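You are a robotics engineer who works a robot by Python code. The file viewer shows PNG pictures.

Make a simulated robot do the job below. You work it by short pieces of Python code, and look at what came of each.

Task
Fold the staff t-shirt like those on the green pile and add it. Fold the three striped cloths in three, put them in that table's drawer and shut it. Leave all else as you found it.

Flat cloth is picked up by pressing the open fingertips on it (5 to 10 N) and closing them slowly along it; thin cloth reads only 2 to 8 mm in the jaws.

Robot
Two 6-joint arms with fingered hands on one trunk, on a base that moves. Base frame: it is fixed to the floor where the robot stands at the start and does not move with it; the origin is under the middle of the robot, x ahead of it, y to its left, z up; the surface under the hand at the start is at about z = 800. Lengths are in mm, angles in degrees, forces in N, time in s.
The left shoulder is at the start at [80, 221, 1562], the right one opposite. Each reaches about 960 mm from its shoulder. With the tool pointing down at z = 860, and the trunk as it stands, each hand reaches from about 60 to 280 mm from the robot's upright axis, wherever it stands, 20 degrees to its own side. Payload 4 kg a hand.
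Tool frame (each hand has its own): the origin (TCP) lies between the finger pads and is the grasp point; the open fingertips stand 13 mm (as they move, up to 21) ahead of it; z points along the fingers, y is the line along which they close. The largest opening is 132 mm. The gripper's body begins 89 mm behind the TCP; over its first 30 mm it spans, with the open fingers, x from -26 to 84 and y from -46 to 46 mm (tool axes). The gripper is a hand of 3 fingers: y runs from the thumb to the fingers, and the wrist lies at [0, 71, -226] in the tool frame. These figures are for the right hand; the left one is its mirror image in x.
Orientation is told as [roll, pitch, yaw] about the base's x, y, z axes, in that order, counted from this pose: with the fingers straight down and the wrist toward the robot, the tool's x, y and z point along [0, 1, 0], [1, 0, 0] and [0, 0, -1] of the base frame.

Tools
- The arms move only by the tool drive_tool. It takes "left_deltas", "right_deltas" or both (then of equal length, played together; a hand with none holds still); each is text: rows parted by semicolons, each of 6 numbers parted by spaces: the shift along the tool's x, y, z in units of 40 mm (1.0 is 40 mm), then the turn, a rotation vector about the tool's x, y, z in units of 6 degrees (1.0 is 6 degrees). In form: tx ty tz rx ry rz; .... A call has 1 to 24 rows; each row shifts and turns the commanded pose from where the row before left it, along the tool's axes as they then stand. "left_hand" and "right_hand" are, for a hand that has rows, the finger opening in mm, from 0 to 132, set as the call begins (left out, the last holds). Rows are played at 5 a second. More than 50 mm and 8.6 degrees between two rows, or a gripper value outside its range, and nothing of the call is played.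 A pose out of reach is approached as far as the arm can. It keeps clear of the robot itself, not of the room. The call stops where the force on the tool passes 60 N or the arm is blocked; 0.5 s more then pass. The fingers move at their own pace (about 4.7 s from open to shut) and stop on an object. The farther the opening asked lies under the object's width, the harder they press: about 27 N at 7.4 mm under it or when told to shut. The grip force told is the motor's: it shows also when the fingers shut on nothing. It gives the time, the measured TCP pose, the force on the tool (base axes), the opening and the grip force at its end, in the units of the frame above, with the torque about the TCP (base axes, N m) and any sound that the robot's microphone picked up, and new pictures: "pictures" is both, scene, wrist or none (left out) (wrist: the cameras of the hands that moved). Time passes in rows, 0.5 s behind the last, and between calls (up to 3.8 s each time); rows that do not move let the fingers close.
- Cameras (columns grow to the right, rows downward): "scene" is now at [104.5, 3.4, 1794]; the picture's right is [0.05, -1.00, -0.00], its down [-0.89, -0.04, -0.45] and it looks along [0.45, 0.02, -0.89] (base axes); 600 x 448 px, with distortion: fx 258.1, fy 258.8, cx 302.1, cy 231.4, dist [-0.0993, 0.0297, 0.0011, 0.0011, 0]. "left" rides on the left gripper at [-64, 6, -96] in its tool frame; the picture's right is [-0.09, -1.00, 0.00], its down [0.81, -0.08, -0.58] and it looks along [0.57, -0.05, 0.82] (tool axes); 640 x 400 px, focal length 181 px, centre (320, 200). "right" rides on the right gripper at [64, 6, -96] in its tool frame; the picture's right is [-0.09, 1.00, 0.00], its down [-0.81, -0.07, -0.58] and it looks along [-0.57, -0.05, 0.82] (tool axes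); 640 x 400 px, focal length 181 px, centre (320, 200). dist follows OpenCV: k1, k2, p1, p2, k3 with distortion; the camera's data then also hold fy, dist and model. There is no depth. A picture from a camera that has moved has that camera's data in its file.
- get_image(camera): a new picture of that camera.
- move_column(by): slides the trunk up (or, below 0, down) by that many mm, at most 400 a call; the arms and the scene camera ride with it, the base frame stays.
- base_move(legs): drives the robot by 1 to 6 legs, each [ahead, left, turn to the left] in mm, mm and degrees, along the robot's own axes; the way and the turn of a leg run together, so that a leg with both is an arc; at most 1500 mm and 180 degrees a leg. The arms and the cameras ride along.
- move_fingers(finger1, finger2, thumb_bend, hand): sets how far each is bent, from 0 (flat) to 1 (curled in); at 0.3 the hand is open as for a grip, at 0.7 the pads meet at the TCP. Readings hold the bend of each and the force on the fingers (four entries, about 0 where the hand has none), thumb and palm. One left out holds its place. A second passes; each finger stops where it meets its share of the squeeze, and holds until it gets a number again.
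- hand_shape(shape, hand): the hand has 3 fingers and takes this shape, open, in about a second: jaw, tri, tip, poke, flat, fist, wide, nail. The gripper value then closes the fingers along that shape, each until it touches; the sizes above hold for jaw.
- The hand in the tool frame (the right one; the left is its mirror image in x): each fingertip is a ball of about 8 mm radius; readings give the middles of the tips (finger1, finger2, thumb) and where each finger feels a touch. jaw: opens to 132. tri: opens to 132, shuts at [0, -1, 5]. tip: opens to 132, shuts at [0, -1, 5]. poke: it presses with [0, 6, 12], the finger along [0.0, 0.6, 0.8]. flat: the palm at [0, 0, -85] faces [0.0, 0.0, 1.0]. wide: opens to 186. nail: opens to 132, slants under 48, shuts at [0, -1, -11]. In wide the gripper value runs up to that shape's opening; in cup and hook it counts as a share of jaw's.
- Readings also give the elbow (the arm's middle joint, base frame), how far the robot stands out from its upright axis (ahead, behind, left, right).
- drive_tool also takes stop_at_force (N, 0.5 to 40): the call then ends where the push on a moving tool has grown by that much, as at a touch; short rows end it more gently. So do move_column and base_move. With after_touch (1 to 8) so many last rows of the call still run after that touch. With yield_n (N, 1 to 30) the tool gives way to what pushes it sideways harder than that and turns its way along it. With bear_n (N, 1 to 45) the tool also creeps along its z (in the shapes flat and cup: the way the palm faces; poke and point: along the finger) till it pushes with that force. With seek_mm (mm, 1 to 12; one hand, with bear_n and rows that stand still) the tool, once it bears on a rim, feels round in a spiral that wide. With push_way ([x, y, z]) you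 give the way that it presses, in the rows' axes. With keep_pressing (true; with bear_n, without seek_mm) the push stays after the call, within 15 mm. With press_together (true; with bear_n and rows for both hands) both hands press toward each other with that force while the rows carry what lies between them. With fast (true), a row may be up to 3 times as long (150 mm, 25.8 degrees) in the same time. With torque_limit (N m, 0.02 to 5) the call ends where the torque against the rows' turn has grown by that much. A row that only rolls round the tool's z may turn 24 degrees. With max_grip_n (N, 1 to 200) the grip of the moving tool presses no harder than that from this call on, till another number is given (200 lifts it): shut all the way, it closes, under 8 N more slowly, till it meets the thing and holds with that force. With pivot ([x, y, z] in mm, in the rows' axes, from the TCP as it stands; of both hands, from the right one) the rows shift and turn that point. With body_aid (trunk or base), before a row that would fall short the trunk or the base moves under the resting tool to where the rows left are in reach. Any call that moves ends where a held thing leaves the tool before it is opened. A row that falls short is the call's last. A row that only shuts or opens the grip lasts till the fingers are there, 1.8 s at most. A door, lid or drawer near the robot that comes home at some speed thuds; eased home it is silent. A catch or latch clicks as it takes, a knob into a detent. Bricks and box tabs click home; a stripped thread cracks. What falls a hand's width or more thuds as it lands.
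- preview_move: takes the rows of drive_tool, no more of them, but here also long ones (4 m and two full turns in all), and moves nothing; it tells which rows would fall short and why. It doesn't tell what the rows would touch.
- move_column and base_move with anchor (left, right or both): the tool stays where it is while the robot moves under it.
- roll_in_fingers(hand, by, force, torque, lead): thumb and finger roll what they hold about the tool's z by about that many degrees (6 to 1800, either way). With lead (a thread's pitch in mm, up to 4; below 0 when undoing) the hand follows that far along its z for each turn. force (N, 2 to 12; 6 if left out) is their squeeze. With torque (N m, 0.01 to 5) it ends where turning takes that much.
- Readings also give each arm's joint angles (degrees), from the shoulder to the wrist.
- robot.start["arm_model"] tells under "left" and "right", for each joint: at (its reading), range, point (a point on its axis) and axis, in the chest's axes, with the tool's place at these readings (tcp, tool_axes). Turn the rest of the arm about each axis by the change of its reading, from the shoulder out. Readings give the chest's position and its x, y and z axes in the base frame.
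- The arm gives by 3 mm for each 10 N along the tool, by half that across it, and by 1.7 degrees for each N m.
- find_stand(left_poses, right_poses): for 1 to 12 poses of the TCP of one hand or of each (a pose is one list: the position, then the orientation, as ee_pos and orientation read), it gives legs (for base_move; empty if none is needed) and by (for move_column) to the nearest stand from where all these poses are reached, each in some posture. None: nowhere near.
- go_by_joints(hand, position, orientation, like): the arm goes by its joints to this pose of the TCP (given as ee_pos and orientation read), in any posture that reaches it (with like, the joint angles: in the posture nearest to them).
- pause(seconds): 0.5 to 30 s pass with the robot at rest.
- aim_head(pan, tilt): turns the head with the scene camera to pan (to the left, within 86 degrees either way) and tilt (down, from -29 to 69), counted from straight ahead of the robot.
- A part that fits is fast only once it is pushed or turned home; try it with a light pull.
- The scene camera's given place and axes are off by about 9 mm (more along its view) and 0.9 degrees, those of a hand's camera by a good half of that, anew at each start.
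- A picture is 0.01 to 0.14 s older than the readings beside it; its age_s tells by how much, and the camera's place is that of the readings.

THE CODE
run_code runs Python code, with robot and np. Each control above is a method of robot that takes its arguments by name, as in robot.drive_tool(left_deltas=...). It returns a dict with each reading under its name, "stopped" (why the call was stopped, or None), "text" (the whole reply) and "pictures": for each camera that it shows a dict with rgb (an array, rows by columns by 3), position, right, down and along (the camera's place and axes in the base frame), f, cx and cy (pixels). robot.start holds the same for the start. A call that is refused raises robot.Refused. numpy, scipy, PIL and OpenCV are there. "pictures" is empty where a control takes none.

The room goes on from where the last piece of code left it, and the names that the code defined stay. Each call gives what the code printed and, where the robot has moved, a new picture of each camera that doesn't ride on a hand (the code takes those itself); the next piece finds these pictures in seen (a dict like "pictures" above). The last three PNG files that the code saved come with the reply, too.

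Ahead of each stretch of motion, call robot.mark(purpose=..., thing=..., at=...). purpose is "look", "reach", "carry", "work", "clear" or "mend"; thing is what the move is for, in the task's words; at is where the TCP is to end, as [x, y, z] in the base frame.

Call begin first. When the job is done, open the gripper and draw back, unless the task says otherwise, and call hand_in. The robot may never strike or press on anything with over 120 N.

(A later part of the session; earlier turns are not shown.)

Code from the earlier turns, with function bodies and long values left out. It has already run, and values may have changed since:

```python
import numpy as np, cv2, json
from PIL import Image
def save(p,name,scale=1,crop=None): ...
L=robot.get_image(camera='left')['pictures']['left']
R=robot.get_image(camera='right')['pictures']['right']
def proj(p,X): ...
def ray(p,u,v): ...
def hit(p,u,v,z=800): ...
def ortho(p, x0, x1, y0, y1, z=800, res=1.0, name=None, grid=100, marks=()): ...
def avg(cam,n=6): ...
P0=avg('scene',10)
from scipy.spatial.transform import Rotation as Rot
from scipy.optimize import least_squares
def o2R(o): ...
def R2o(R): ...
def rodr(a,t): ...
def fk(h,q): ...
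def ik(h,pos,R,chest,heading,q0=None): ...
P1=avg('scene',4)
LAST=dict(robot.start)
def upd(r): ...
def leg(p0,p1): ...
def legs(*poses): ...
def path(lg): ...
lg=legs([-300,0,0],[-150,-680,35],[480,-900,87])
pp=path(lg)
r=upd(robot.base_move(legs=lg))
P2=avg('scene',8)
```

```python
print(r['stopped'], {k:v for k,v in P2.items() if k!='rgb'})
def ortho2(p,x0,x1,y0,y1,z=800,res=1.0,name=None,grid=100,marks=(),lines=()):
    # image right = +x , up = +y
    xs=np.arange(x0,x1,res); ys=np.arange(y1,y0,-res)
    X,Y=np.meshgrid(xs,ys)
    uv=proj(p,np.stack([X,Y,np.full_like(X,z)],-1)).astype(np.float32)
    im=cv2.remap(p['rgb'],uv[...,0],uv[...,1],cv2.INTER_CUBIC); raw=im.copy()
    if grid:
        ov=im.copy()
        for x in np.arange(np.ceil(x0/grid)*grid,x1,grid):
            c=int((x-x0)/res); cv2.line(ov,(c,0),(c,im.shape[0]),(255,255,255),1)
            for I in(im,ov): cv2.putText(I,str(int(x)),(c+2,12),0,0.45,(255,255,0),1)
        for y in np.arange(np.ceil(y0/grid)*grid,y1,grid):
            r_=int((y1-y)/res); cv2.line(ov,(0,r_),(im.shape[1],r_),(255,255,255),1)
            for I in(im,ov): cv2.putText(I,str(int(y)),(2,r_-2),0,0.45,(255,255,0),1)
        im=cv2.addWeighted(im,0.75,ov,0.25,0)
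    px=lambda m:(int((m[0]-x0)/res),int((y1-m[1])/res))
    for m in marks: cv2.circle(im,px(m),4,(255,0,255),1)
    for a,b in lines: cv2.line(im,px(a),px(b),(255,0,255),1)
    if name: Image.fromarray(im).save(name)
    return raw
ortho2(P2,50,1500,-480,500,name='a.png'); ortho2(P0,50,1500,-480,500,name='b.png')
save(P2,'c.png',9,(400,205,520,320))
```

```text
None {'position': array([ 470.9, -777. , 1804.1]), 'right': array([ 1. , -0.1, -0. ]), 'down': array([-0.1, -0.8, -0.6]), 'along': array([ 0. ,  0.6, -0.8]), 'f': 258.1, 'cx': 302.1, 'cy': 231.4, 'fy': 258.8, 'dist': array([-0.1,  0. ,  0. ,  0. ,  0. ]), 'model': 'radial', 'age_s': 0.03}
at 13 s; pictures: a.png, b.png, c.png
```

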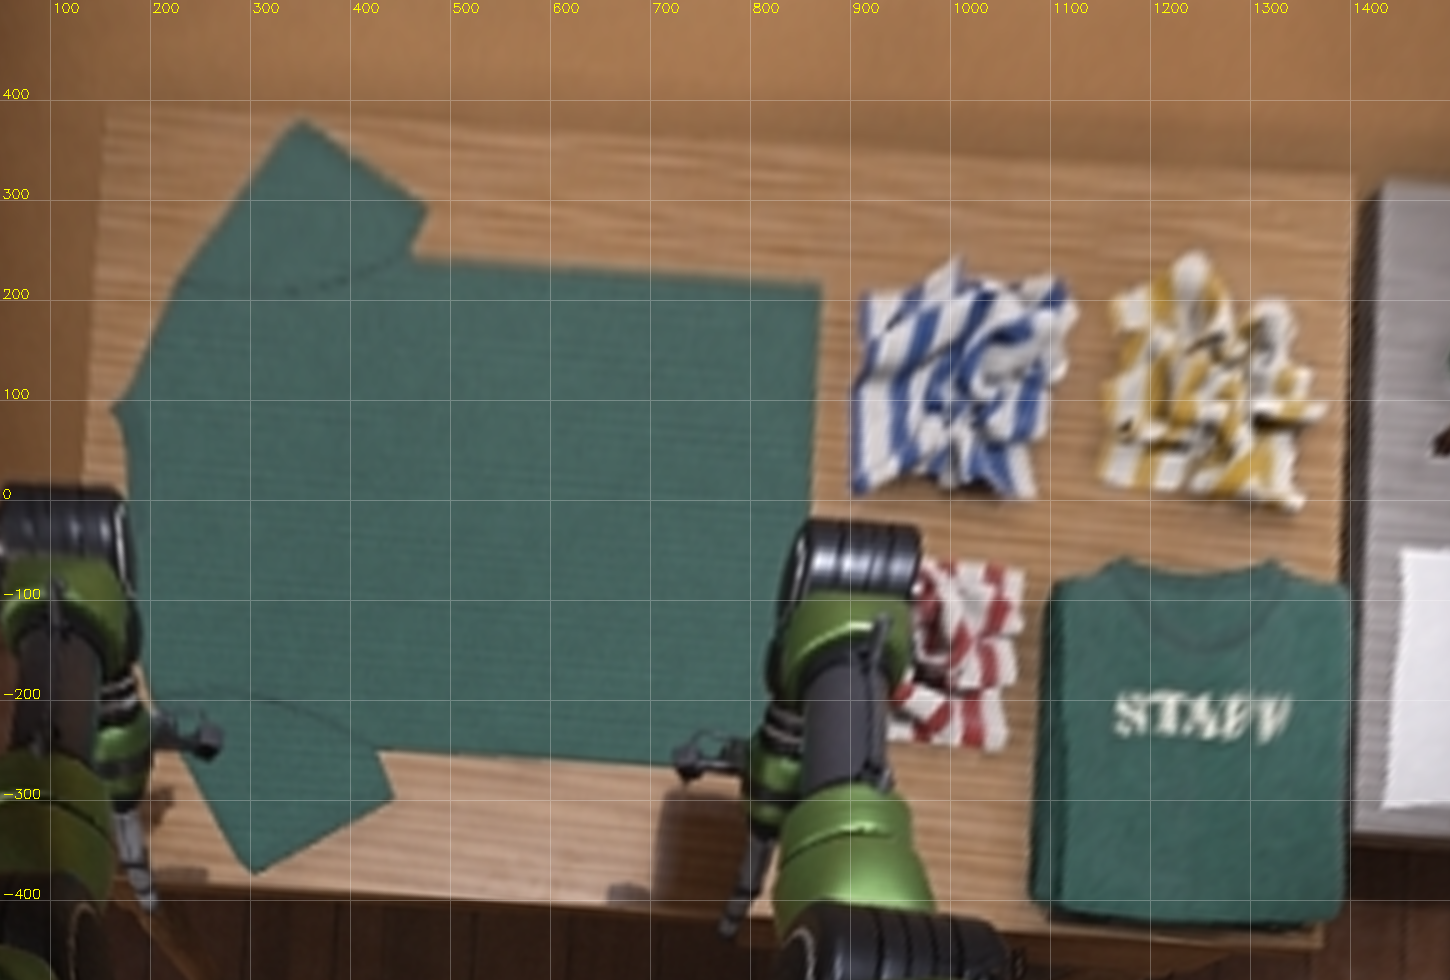

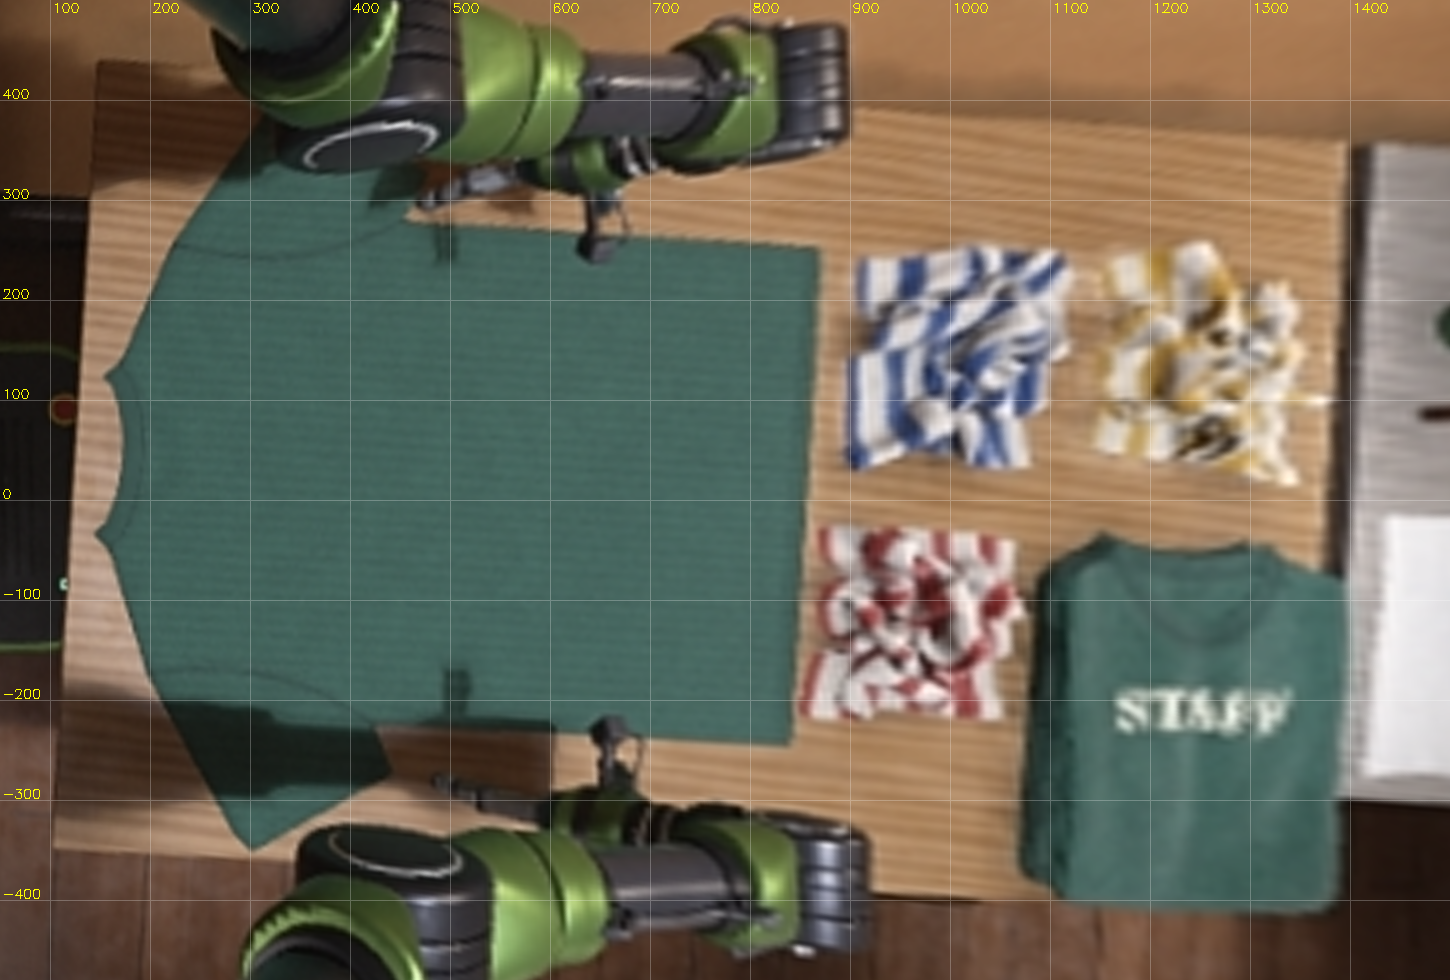

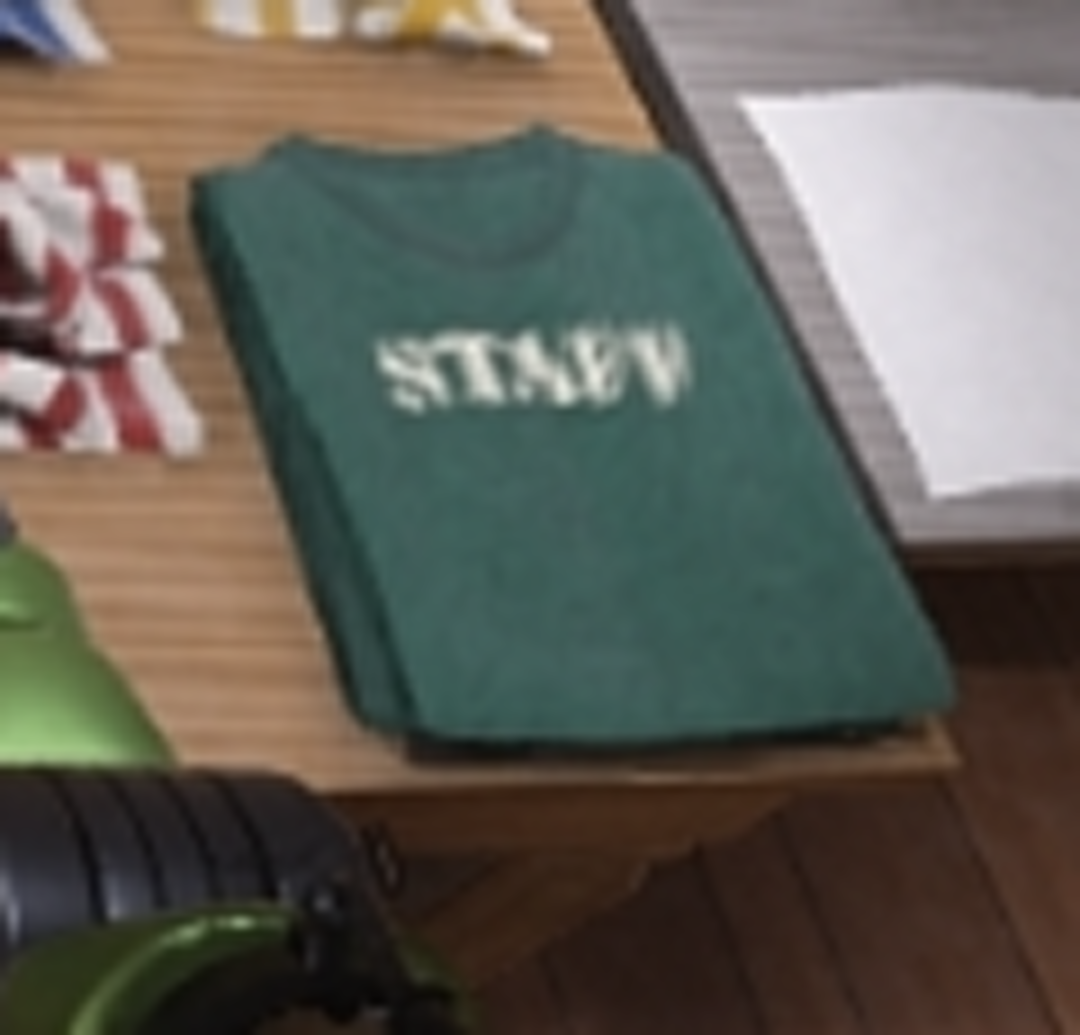

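```python
np.set_printoptions(precision=2)
L2=avg('left',4);R2=avg('right',4)
save(L2,'l.png',2);save(R2,'r.png',2)
print('R',[hit(R,u/2,v/2) for u,v in [(415,238),(481,328),(62,451)]])
print('L',[hit(L,u/2,v/2) for u,v in [(745,321),(694,384),(1027,517)]])
```

```text
R [array([ 433.29, -222.76,  800.  ]), array([ 449.52, -272.95,  800.  ]), array([ 108.34, -338.9 ,  800.  ])]
L [array([476.22, 271.7 , 800.  ]), array([497.69, 316.64, 800.  ]), array([189.56, 423.71, 800.  ])]
at 13 s; pictures: l.png, r.png
```

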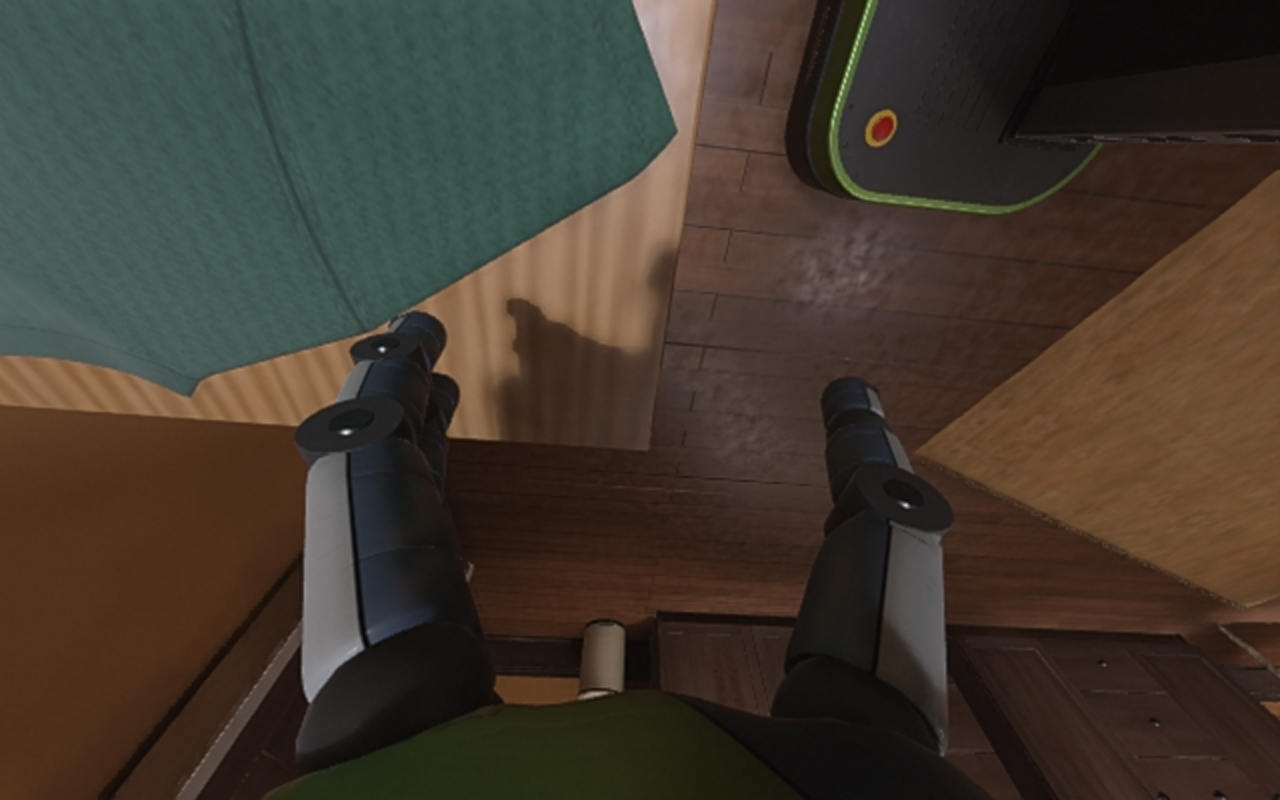

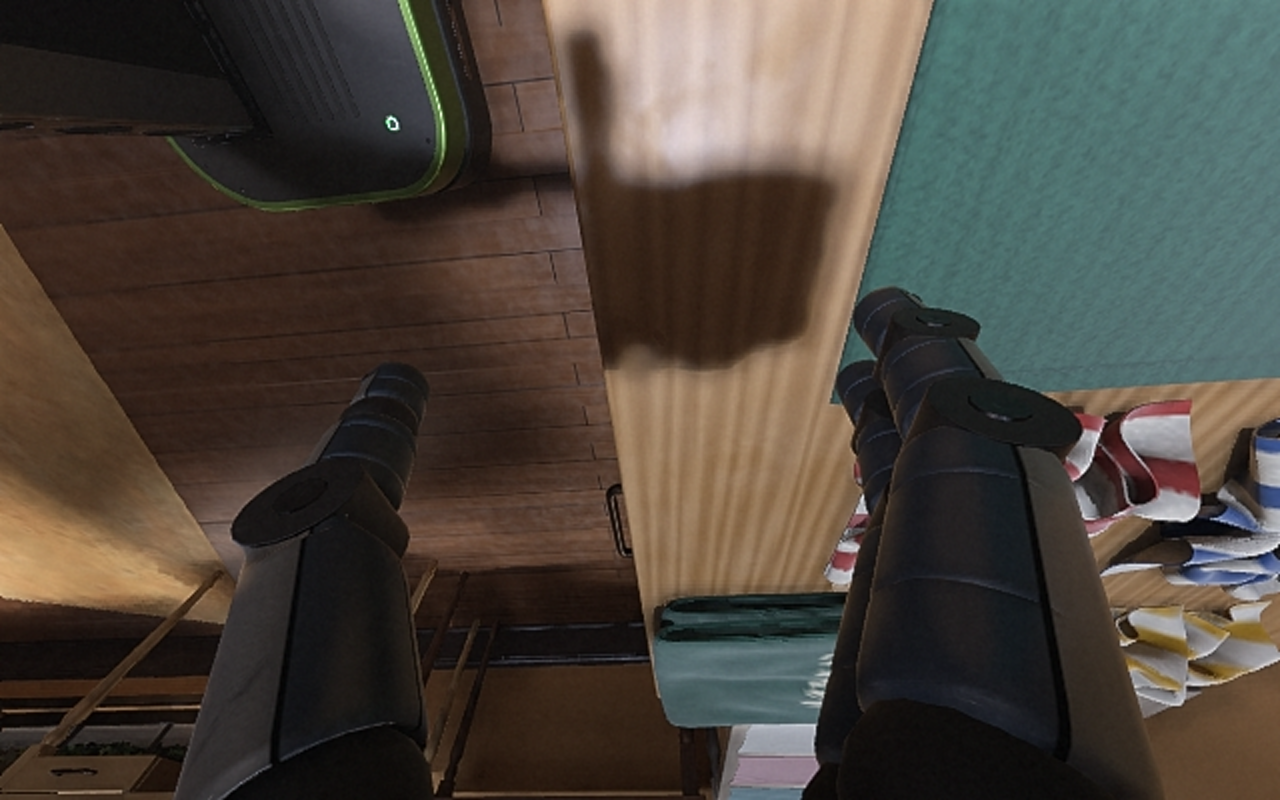

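```python
def corr(p,c):
    B=np.stack([p['right'],p['down'],p['along']],1); 
    U,_,Vt=np.linalg.svd(B); B=U@Vt
    B2=B@Rot.from_rotvec(np.radians(c[3:6])).as_matrix()
    q=dict(p); q['position']=p['position']+B@c[:3]; q['right'],q['down'],q['along']=B2.T; return q
obs=[]
def O(p,cam,name,uv,s): obs.append((p,cam,name,np.array(uv,float),s))
for n,xy in dict(tNL=(103.5,-348.5),tFL=(147,440),nTip=(303,-349),nIn=(442,-273),nPit=(425,-224),nHem=(841,-244),fHem=(869,251),nCol=(146,-35),fCol=(155,123),tFR=(1397,358)).items(): O(P0,0,n,proj(P0,[*xy,800]),0.5)
for n,xy in dict(tFL=(157,395),fTip=(352,382),fIn=(479,293),fPit=(460,243),fHem=(873,215),fCol=(161,91),nTip=(304,-375),nIn=(445,-298),nPit=(428,-249),tNR=(1372,-447),tFR=(1406,325)).items(): O(P2,0,n,proj(P2,[*xy,800]),0.5)
for p,c,d in [(L,1,dict(fPit=(745,321),fIn=(694,384),tFL=(1027,517))),(R,2,dict(nPit=(415,238),nIn=(481,328),tNL=(62,451))),(L2,1,dict(nTip=(678,131),tNL=(649,450),nCol=(190,396))),(R2,2,dict(nHem=(831,403)))]:
    for n,uv in d.items(): O(p,c,n,(np.array(uv)+.5)/2-.5,1.0)
tipsobs=[(1,[11.8,74.1,5.2],(440,397)),(1,[-11.5,74.1,5.9],(418,338)),(1,[0,-74.7,4.1],(850,403)),(2,[11.8,73.7,4.6],(886,314)),(2,[-12.5,74.4,5.3],(860,384)),(2,[0.1,-74.5,4.3],(398,391))]
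names=sorted({o[2] for o in obs})
x0=np.r_[np.zeros(18),800,np.zeros(3),np.concatenate([hit(*[(o[0],*o[3]) for o in obs if o[2]==n][0])[:2] for n in names])]
def res(x,sb=3):
    out=[x[:6]/[5,5,7,.55,.55,.55],x[6:12]/[3,3,4,.35,.35,.35],x[12:18]/[3,3,4,.35,.35,.35],[(x[18]-800)/10],x[19:22]/[sb,sb,sb/15]]
    for p,c,n,uv,s in obs:
        i=names.index(n); X=np.r_[x[22+2*i:24+2*i],x[18]]
        if p is P0 or p is L or p is R:
            X=rodr([0,0,1],np.radians(x[21]))@X+[x[19],x[20],0]
        out.append((proj(corr(p,x[6*c:6*c+6]),X)-uv)/s)
    for c,t,uv in tipsobs:
        p=[0,L,R][c]; h=['','left','right'][c]
        X=np.array(robot.start[h+'_ee_pos'])+o2R(robot.start[h+'_orientation'])@t
        out.append((proj(corr(p,x[6*c:6*c+6]),X)-np.array(uv)/2)/2.5)
    return np.concatenate(out)
for sb in (3,20):
    sol=least_squares(res,x0,args=(sb,)); x=sol.x
    print('cost',sol.cost,'\nscene',x[:6],'\nL',x[6:12],'\nR',x[12:18],'z',x[18],'base',x[19:22])
    print(sol.fun[22:].round(1))
    PT={n:x[22+2*i:24+2*i] for i,n in enumerate(names)}; print(PT)
```

```text
cost 14.195537873664732 
scene [ 0.33  1.27 11.65  0.84  0.53  0.88] 
L [-2.18 -1.06 -6.41 -0.27  0.22  0.33] 
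R [ 2.51  2.93  6.68 -0.11  0.15 -0.06] z 798.6675563783956 base [-1.03 -0.55  0.04]
[-0.5 -0.4  0.6 -0.2  0.4  0.9  0.1  0.5 -0.   0.5 -0.5 -0.1  0.4  0.1 -0.3 -0.1  0.1  0.1 -0.   0.3 -0.4 -0.6 -0.   0.   0.1  0.7 -0.6 -0.2  0.  -0.6  0.1
 -0.1  0.4 -0.9 -0.   0.  -0.   0.1 -0.  -0.   0.2 -0.1 -0.3 -0.2  0.   0.3  0.1  0.7  0.2 -0.1  0.3 -0.2  0.1  0.4  0.2 -0.2  0.1  0.6  0.2 -0.1 -0.3 -0.1
 -1.  -0.2  0.2 -0.4 -0.2 -0.6 -0.4  0.4  0.5  0.4 -0.  -0.2]
{'fCol': array([176.34, 120.57]), 'fHem': array([894.34, 236.  ]), 'fIn': array([499.16, 317.75]), 'fPit': array([477.24, 270.8 ]), 'fTip': array([372.59, 414.03]), 'nCol': array([164.83, -35.23]), 'nHem': array([ 857.54, -257.1 ]), 'nIn': array([ 454.19, -278.29]), 'nPit': array([ 438.08, -228.91]), 'nTip': array([ 313.25, -351.2 ]), 'tFL': array([174.82, 433.79]), 'tFR': array([1434.22,  336.85]), 'tNL': array([ 117.39, -344.5 ]), 'tNR': array([1374.71, -444.19])}
cost 14.058725650824387 
scene [ 0.37  1.26 11.38  0.84  0.54  0.89] 
L [-2.16 -1.08 -6.46 -0.25  0.21  0.34] 
R [ 2.49  2.96  6.76 -0.13  0.16 -0.07] z 798.5453926051899 base [-1.45 -1.    0.06]
[-0.5 -0.3  0.6 -0.2  0.4  0.9  0.   0.4 -0.1  0.5 -0.6 -0.1  0.4  0.1 -0.2 -0.   0.1  0.1 -0.1  0.4 -0.3 -0.7 -0.  -0.   0.1  0.6 -0.6 -0.3  0.  -0.6  0.1
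 -0.1  0.4 -0.9 -0.   0.  -0.   0.1 -0.   0.   0.3 -0.1 -0.3 -0.2  0.   0.3  0.2  0.7  0.2 -0.1  0.3 -0.1  0.1  0.4  0.2 -0.2  0.   0.6  0.2 -0.1 -0.3 -0.1
 -0.9 -0.2  0.3 -0.4 -0.2 -0.5 -0.4  0.3  0.5  0.4 -0.1 -0.2]
{'fCol': array([176.66, 120.83]), 'fHem': array([894.91, 235.83]), 'fIn': array([499.69, 317.98]), 'fPit': array([477.73, 271.02]), 'fTip': array([373.03, 414.17]), 'nCol': array([164.97, -35.02]), 'nHem': array([ 857.71, -257.14]), 'nIn': array([ 454.39, -278.26]), 'nPit': array([ 438.3 , -228.82]), 'nTip': array([ 313.34, -351.21]), 'tFL': array([175.36, 434.19]), 'tFR': array([1434.91,  336.36]), 'tNL': array([ 117.37, -344.41]), 'tNR': array([1375.14, -444.64])}
at 13 s; pictures: none, as the robot has not moved
```

```python
CAL={'scene':x[:6].copy(),'left':x[6:12].copy(),'right':x[12:18].copy()}
def cam(name,n=5): return corr(avg(name,n),CAL[name])
TH=-4.4; TO=np.array([117.4,-344.5,0]); RT=rodr([0,0,1],np.radians(TH)); HD=90+TH
def B(p): 
    p=np.asarray(p,float); return p@RT.T+TO
def T(p): 
    p=np.asarray(p,float); return (p-TO)@RT
ZT=799.
def hitT(p,u,v,z=None): return T(hit(p,u,v,ZT if z is None else z))
def top(p,u0,u1,v0,v1,z=None,res=1.0,name=None,grid=100,marks=(),lines=()):
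    q=dict(p); q['position']=T(p['position'])
    for k in('right','down','along'): q[k]=p[k]@RT
    return ortho2(q,u0,u1,v0,v1,ZT if z is None else z,res,name,grid,marks,lines)
print({n:T([*v,0])[:2].round(0) for n,v in PT.items()})
P0c=corr(P0,CAL['scene']);P2c=corr(P2,CAL['scene']);R2c=corr(R2,CAL['right'])
print('leg foot',hitT(P2c,251,335,0),'base front',hitT(P2c,300,386,250),'robot',T([457.6,-891.1,0]))
# orientation in the table frame: yaw counted from facing the wall; lean = wrist moved toward (du,dv) by so many degrees
def ORI(yaw,lu=0,lv=0):
    Rm=o2R([0,0,HD+yaw]); a=np.array([-lv,lu,0.])
    if np.linalg.norm(a)>1e-9: Rm=rodr(RT@a,np.radians(np.linalg.norm(a)))@Rm
    return Rm
def pose(h): return np.array(LAST[h+'_ee_pos']),o2R(LAST[h+'_orientation'])
def state(h):
    p,Rm=pose(h); z=Rm[:,2]@RT; w=-z; ax=np.cross([0,0,1],w); s=np.linalg.norm(ax); ang=np.degrees(np.arctan2(s,w[2]))
    a=ax/s*ang if s>1e-9 else np.zeros(3)
    R1=rodr(RT@a,-np.radians(ang))@Rm if s>1e-9 else Rm
    yaw=R2o(R1)[2]-HD
    ref=YREF[h]; yaw=(yaw-ref+180)%360-180+ref
    return np.r_[T(p),yaw,a[1],-a[0]]
YREF={'left':-110,'right':110}
def W(w):
    w=list(w)+[0,0]; return B(w[:3]),ORI(w[3],w[4],w[5])
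def rows(h,ws,start=None):
    p,Rm=start or pose(h); out=[]
    for w in ws:
        p2,R2_=W(w)
        out.append(np.r_[Rm.T@(p2-p)/40,np.degrees(Rot.from_matrix(Rm.T@R2_).as_rotvec())/6]); p,Rm=p2,R2_
    return np.array(out)
def txt(rs): return '; '.join(' '.join('%.4f'%v for v in r_) for r_ in rs)
def full(w): return np.array((list(w)+[0,0])[:6],float)
from scipy.interpolate import PchipInterpolator
def plan(wp,step=45,ang=8.0,n=None,start=None):
    # wp: {hand:[waypoints]} (same count); smooth curve from the present pose, resampled to rows
    K={h:np.array([start[h] if start else state(h)]+[full(w) for w in v]) for h,v in wp.items()}
    cost=lambda D:np.max([np.maximum(np.linalg.norm(np.diff(d[:,:3],axis=0),axis=1)/step,np.linalg.norm(np.diff(d[:,3:],axis=0),axis=1)/ang) for d in D.values()],axis=0)
    t=np.r_[0,np.cumsum(np.maximum(cost(K),1e-3))]
    F={h:PchipInterpolator(t,k) for h,k in K.items()}
    tt=np.linspace(0,t[-1],400); c=np.r_[0,np.cumsum(cost({h:f(tt) for h,f in F.items()}))]
    N=n or max(1,int(np.ceil(c[-1]-1e-6)))
    ts=np.interp(np.linspace(0,c[-1],N+1)[1:],c,tt); ts[-1]=t[-1]
    return {h:f(ts) for h,f in F.items()}
def check(pl,stand=None,zs=None,q0=None,every=1,quiet=False):
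    if stand is None: chest=np.array(LAST['chest position']); hd=LAST['robot x, y, heading'][2]
    else: hd=HD+stand[2]; chest=B([stand[0],stand[1],0])+rodr([0,0,1],np.radians(hd))@[4.8,0,0]; chest[2]=LAST['chest position'][2]
    if zs: chest[2]=zs
    end={}
    for h,ws in pl.items():
        q=(q0 or {}).get(h,LAST[h+'_joint angles']); worst=0;dq=0;ez=1e9
        for i,w in enumerate(ws):
            q2,e,el,wr=ik(h,*W(w),chest,hd,q); 
            if i or not q0: dq=max(dq,np.abs(q2-q).max())
            q=q2; worst=max(worst,e); ez=min(ez,el[2])
            if not quiet and (i%every==0 or i==len(ws)-1): print(h[0],np.round(w),q.round(),'e%.0f'%e,'elbow',T(el).round())
        print(h,'worst %.1f maxdq %.0f elbow zmin %.0f'%(worst,dq,ez)); end[h]=q
    return end
def brief():
    for h in('left','right'):
        print(h[0],state(h).round(1),'F',LAST[h+'_ft_force'],'gap',LAST[h+'_finger_gap'],'grip',LAST[h+'_gripper_force'],'q',np.round(LAST[h+'_joint angles']))
    xy=LAST['robot x, y, heading']; print('base',T([xy[0],xy[1],0])[:2].round(),round(xy[2]-HD,1),'chest z',LAST['chest position'][2],'t',LAST['time'])
def play(pl,grip=None,hold=0,show=True,**kw):
    rs={h:rows(h,ws) for h,ws in pl.items()}
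    if hold: rs={h:np.vstack([v,np.zeros((hold,6))]) for h,v in rs.items()}
    N=len(next(iter(rs.values()))); k=int(np.ceil(N/24)); cuts=np.linspace(0,N,k+1).round().astype(int)
    for a,b in zip(cuts[:-1],cuts[1:]):
        args={h+'_deltas':txt(v[a:b]) for h,v in rs.items()}
        if grip and a==0: args.update({h+'_hand':g for h,g in grip.items()})
        r=upd(robot.drive_tool(**args,**kw))
        extra=[l for l in r['text'].split('\n') if l.split(':')[0] not in robot.start]
        if r['stopped'] or extra: print('stopped:',r['stopped'],extra)
        if r['stopped']: break
    if show: brief()
    return r
def preview(pl):
    rs={h:rows(h,ws) for h,ws in pl.items()}
    print(robot.preview_move(**{h+'_deltas':txt(v[:24]) for h,v in rs.items()})['text'])
def mark(purpose,thing,at): robot.mark(purpose=purpose,thing=thing,at=[float(round(a,1)) for a in B(at[:3])])
def stand2pose(s): b=B([s[0],s[1],0]); return [b[0],b[1],HD+s[2]]
def arc(a,b,hgt,n=12):
    a,b=full(a),full(b); out=[]
    for th in np.linspace(0,np.pi,n+1)[1:]:
        s=(1-np.cos(th))/2; w=a+(b-a)*s; w[2]+=hgt*np.sin(th); out.append(w)
    return out
brief()
QR={'left':[0,30,0,80,0,-60,-160],'right':[0,30,0,80,0,-60,-160]}
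for h,w in(('left',[205,45,815,-145]),('right',[712,140,815,168])):
  for s7 in(160,-160):
    check({h:[w]},stand=(500,-200,0),zs=1350,q0={h:[0,30,0,80,0,-60,s7]})
top(P0c,900,1350,-50,400,z=845,res=0.6,name='a.png',grid=50);top(P2c,900,1350,-50,400,z=845,res=0.6,name='b.png',grid=50)
```

```text
{'fCol': array([ 23., 469.]), 'fHem': array([731., 638.]), 'fIn': array([330., 690.]), 'fPit': array([312., 641.]), 'fTip': array([197., 776.]), 'nCol': array([ 24., 312.]), 'nHem': array([731., 144.]), 'nIn': array([331.,  92.]), 'nPit': array([311., 140.]), 'nTip': array([196.,   8.]), 'tFL': array([ -2., 781.]), 'tFR': array([1261.,  780.]), 'tNL': array([-0.,  0.]), 'tNR': array([1262.,   -3.])}
leg foot [40.6  34.31  0.  ] base front [ 370.63 -292.2   250.  ] robot [ 381.13 -518.89    0.  ]
l [121.8  17.9 898.4   0.3   0.1   0.1] F [-0.2, -0.2, -0.4] gap 132.0 grip 0.1 q [   4.   27.    0.   49.   -3. -116.   -5.]
r [640.9  24.8 898.3   0.2   0.1   0.2] F [0.4, 0.2, 0.0] gap 132.0 grip 0.0 q [   4.   28.    0.   47.   -3. -115.   -4.]
base [ 381. -519.] 0.1 chest z 1562.2 t 13.0
l [ 205   45  815 -145] [ 38. -46.   0. 138.  10. -52. 172.] e26 elbow [ 427. -310. 1060.]
left worst 26.1 maxdq 0 elbow zmin 1060
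l [ 205   45  815 -145] [  18.  -44.    0.  138.  -13.  -56. -159.] e0 elbow [ 349. -341. 1053.]
left worst 0.0 maxdq 0 elbow zmin 1053
r [712 140 815 168] [ 11. -32.   0. 132.  12. -58. 172.] e45 elbow [ 687. -284. 1013.]
right worst 45.2 maxdq 0 elbow zmin 1013
r [712 140 815 168] [  -7.  -29.    0.  132.  -13.  -65. -159.] e0 elbow [ 739. -269. 1005.]
right worst 0.0 maxdq 0 elbow zmin 1005
at 13 s; pictures: a.png, b.png
```

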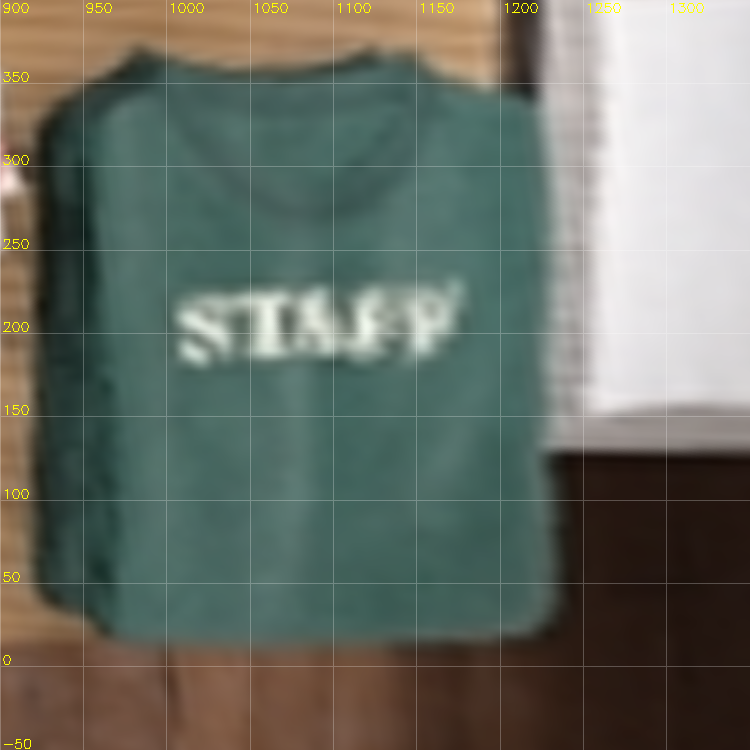

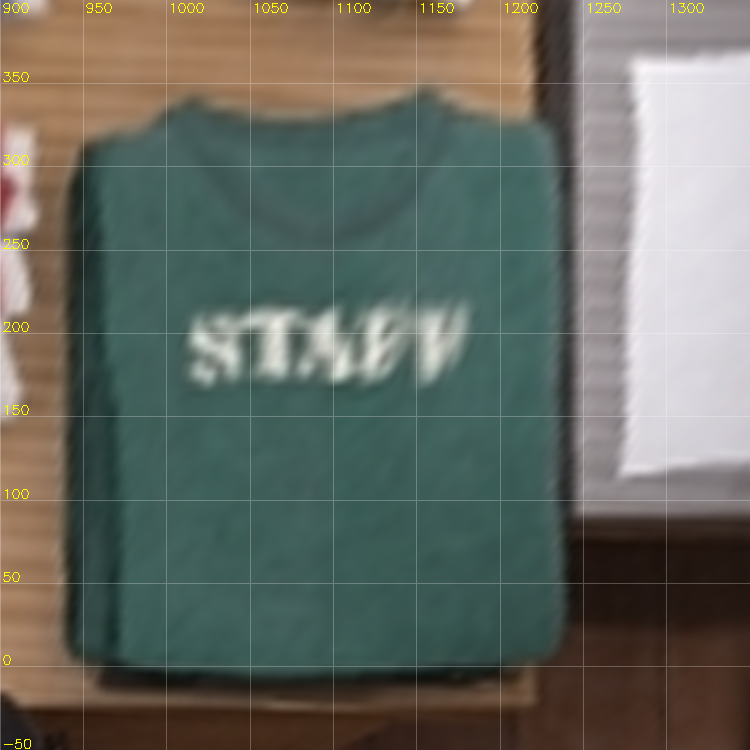

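```python
mark('reach','staff t-shirt, near sleeve and hem',[708,146,850])
r=upd(robot.base_move(legs=legs(stand2pose((500,-225,0))),anchor='both')); print(r['stopped']); brief()
pl=plan({'left':[[208,48,855,-146]],'right':[[708,146,855,168]]},ang=8.3)
check(pl,every=4); preview(pl)
```

```text
None
l [121.5  18.6 897.7   0.2  -0.    0.1] F [0.1, 0.1, -0.5] gap 132.0 grip 0.1 q [   4.   27.    0.   49.   -3. -116.   -5.]
r [640.2  25.3 898.5   0.2  -0.    0.2] F [0.5, 0.4, 0.2] gap 132.0 grip 0.1 q [   4.   28.    0.   47.   -3. -115.   -4.]
base [ 384. -521.] 0.4 chest z 1562.2 t 13.8
l [126.  20. 896.  -7.  -0.   0.] [   3.   28.    0.   46.   -7. -114.  -10.] e0 elbow [ 151. -228. 1251.]
l [142.  26. 888. -35.  -0.   0.] [  -3.   27.    0.   46.  -21. -107.  -33.] e0 elbow [ 171. -232. 1248.]
l [159.  31. 879. -62.  -0.   0.] [ -7.  24.   0.  50. -32. -98. -53.] e0 elbow [ 185. -252. 1236.]
l [175.  37. 871. -90.  -0.   0.] [-10.  20.   0.  55. -40. -85. -73.] e0 elbow [ 191. -279. 1223.]
l [ 192.   42.  863. -118.   -0.    0.] [-12.  15.   0.  60. -41. -68. -93.] e0 elbow [ 190. -306. 1211.]
l [ 208.   48.  855. -146.    0.    0.] [ -12.   12.    0.   63.  -36.  -51. -118.] e0 elbow [ 185. -326. 1204.]
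left worst 0.0 maxdq 7 elbow zmin 1204
r [643.  31. 896.   8.  -0.   0.] [   3.   30.    0.   42.   -8. -112.  -12.] e0 elbow [ 617. -213. 1259.]
r [656.  54. 888.  40.  -0.   0.] [   1.   33.    0.   35.  -25. -101.  -38.] e0 elbow [ 607. -197. 1271.]
r [669.  77. 880.  72.  -0.   0.] [  0.  32.   0.  37. -38. -85. -63.] e0 elbow [ 603. -206. 1264.]
r [682. 100. 872. 104.  -0.   0.] [  1.  28.   0.  42. -43. -65. -88.] e0 elbow [ 608. -225. 1251.]
r [695. 123. 863. 136.  -0.   0.] [   5.   27.    0.   42.  -37.  -43. -119.] e0 elbow [ 621. -233. 1246.]
r [708. 146. 855. 168.   0.   0.] [  10.   32.    0.   32.   -6.  -24. -172.] e3 elbow [ 642. -209. 1264.]
right worst 3.4 maxdq 15 elbow zmin 1245
every row is in reach
left fingertips at the last pose, as now bent (base frame): [[354.0, -384.0, 852.0], [375.0, -372.0, 852.0], [291.0, -249.0, 853.0]]
right fingertips at the last pose, as now bent (base frame): [[824.0, -329.0, 851.0], [801.0, -322.0, 851.0], [855.0, -183.0, 852.0]]
at 14 s; pictures: scene
```

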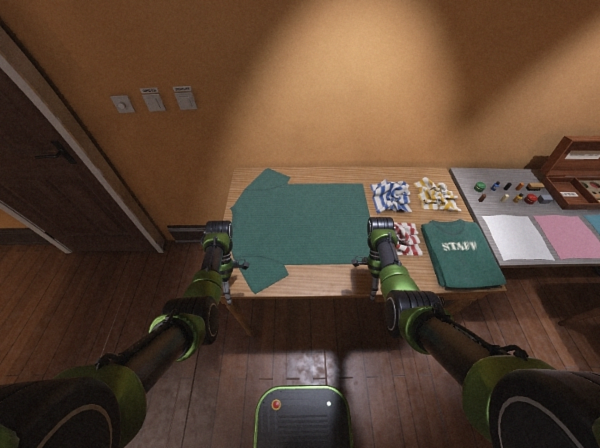

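```python
print(r['text'][-500:])
```

```text
0.0, 0.0, 0.0, 0.0]
right_fingertips: [[11.8, 73.7, 4.6], [-12.5, 74.4, 5.3], [0.1, -74.5, 4.3]]
right_joint angles: [4.1, 28.1, 0.0, 47.2, -2.9, -115.3, -4.3]
right_elbow: [716.0, -619.0, 1250.0]
trunk travel left (down, up): [-815.0, 25.0]
robot x, y, heading: [459.8, -893.7, 86.0]
stands out: [670.0, 290.0, 300.0, 300.0]
chest position: [461.2, -885.5, 1562.2]
chest axes: [[0.0723, 0.9974, -0.0035], [-0.9974, 0.0723, 0.0007], [0.001, 0.0034, 1.0]]
head pan, tilt: [0.0, 55.0]
cut short: leg 1
at 14 s; pictures: none, as the robot has not moved
```

```python
pl=plan({'left':[[208,48,855,-146]],'right':[[708,140,858,160]]},ang=8.3)
play(pl,grip={'left':40,'right':40})
print(LAST['left_fingertips'],LAST['right_fingertips'])
Lp=cam('left');Rp=cam('right')
save(Lp,'l.png',2);save(Rp,'r.png',2)
r=upd(robot.base_move(legs=legs(stand2pose((500,-225,0))),anchor='both')); print(r['text'][-60:]); brief()
```

```text
stopped: None ["left joints allow a turn about the tool's z of: [30.0, -90.0]", "right joints allow a turn about the tool's z of: [40.0, 0.0]"]
l [ 207.7   46.5  856.5 -146.     0.1   -0.2] F [-0.1, -0.4, 0.2] gap 39.6 grip 0.0 q [ -12.   11.    0.   65.  -36.  -51. -118.]
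r [707.4 138.2 860.  160.   -0.   -0.3] F [0.4, 0.1, -0.5] gap 40.8 grip 0.1 q [   9.   28.    0.   41.  -14.  -30. -159.]
base [ 384. -521.] 0.4 chest z 1562.2 t 19.0
[[-12.5, 28.1, 4.6], [11.4, 27.4, 4.5], [-0.5, -28.9, 3.2]] [[12.1, 27.7, 5.2], [-11.9, 28.4, 4.7], [0.2, -28.4, 3.8]]
0.0002], [0.0002, -0.0001, 1.0]]
head pan, tilt: [0.0, 55.1]
l [ 210.9   48.4  857.3 -146.2    0.    -0.2] F [0.5, 0.5, -0.1] gap 39.6 grip 0.0 q [  14.  -34.    0.  105.  -22.  -34. -146.]
r [711.1 137.9 860.9 159.7  -0.1   0. ] F [0.3, 0.2, 0.0] gap 40.8 grip 0.0 q [ -10.  -22.    0.   99.  -28.  -44. -135.]
base [ 506. -219.] -0.4 chest z 1562.2 t 26.0
at 26 s; pictures: scene, l.png, r.png
```

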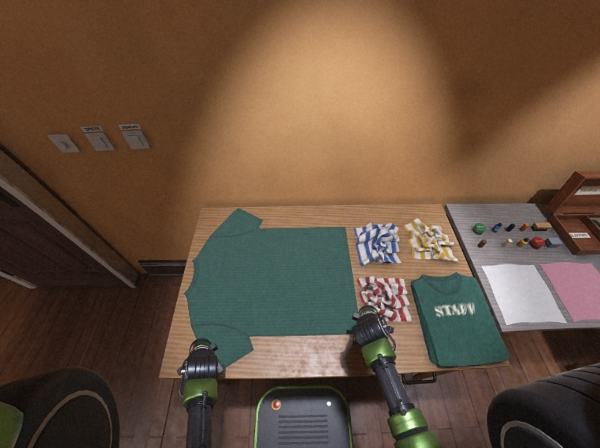

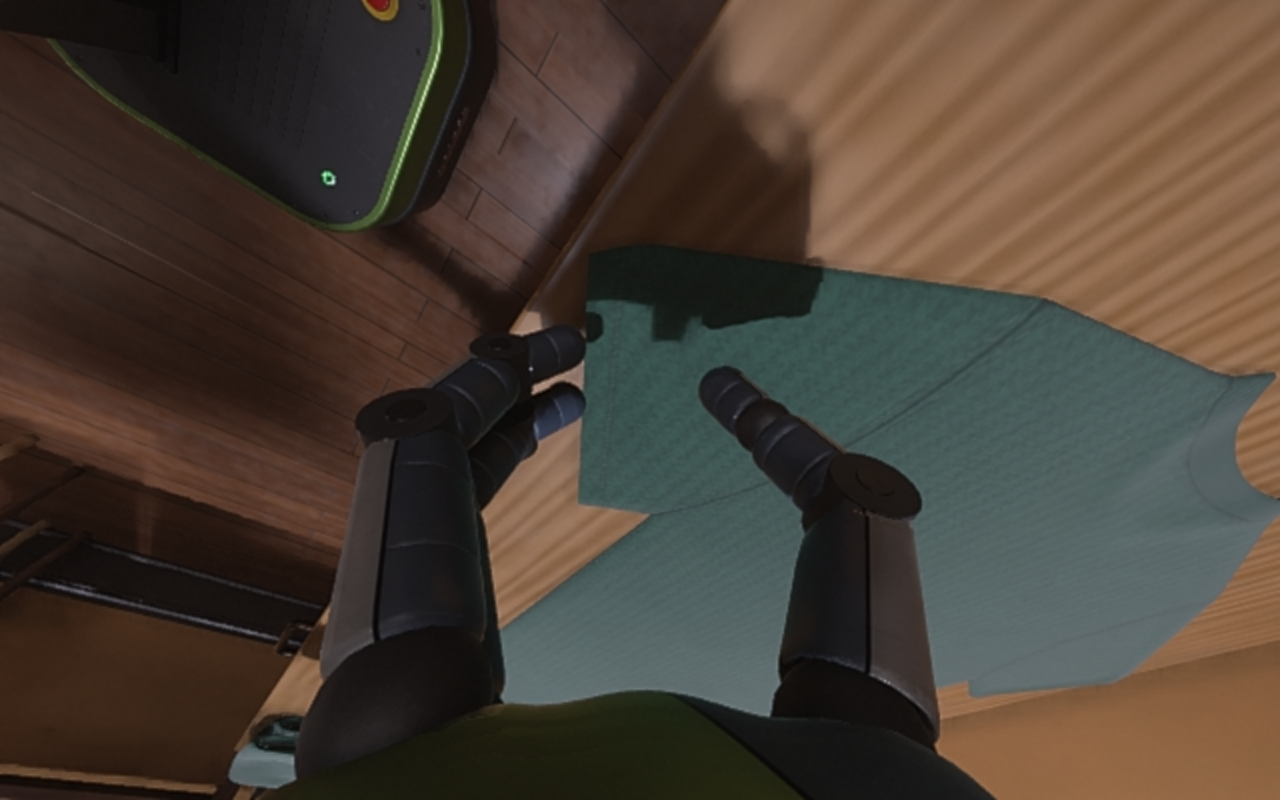

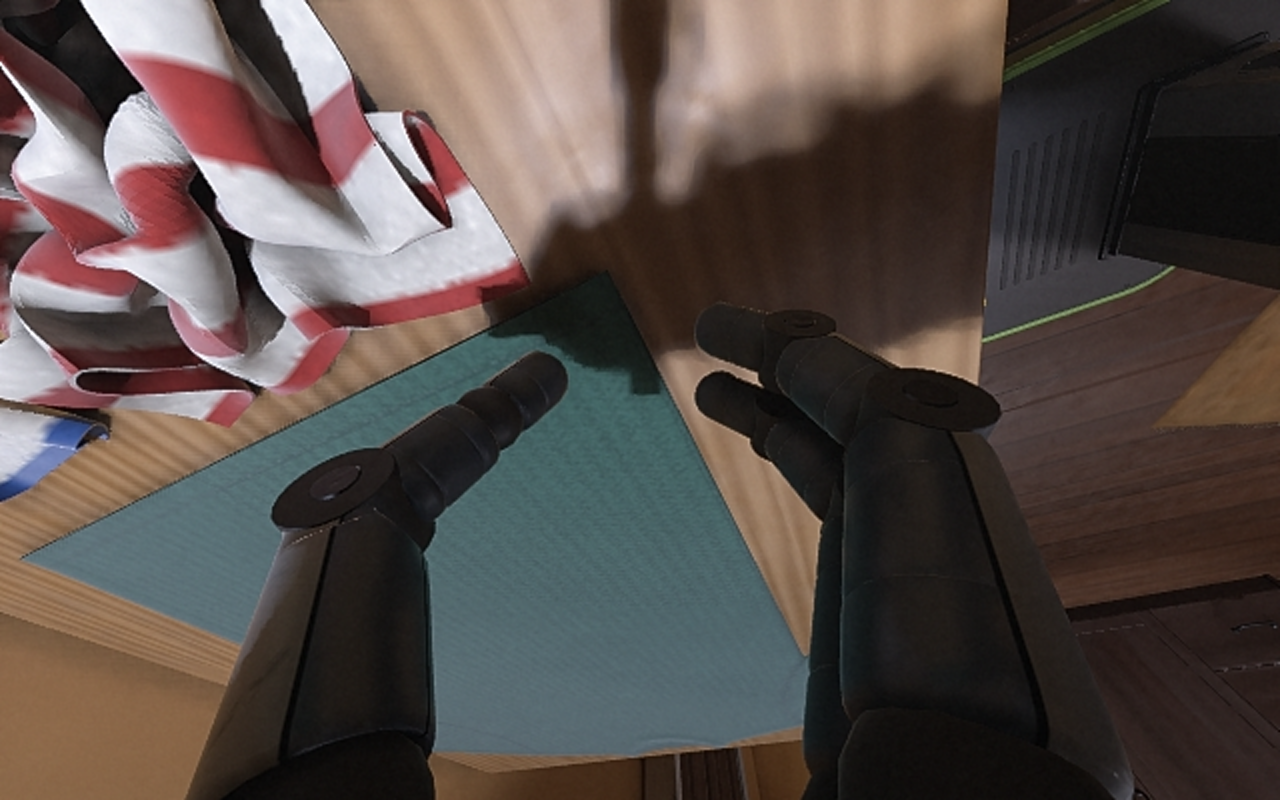

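```python
r=upd(robot.move_column(by=-205,anchor='both')); print(r['text'][-40:]); brief()
def tips(h,w=None,gap=None):
    p,Rm=pose(h) if w is None else W(w)
    t=np.array(LAST[h+'_fingertips']) if gap is None else np.array([[12,gap/2+8,4.7],[-12,gap/2+8,4.7],[0,-gap/2-8.5,3.7]])
    return T(p+t@Rm.T)
Lp=cam('left');Rp=cam('right');S=cam('scene')
top(Lp,100,400,-30,200,res=0.4,name='a.png',grid=50,marks=tips('left'));top(Rp,600,900,50,280,res=0.4,name='b.png',grid=50,marks=tips('right'))
top(S,-50,1300,-50,830,name='c.png')
```

```text
.0002, 1.0]]
head pan, tilt: [0.0, 55.1]
l [ 210.8   48.5  857.6 -146.2    0.    -0.2] F [0.4, 0.2, -0.6] gap 39.6 grip 0.0 q [  14.  -35.    0.  108.  -22.  -36. -147.]
r [710.9 137.9 861.2 159.7  -0.1  -0.1] F [0.4, 0.2, -0.1] gap 40.8 grip 0.0 q [ -10.  -23.    0.  102.  -27.  -46. -136.]
base [ 506. -219.] -0.4 chest z 1549.3 t 26.9
at 27 s; pictures: scene, a.png, b.png, c.png
```

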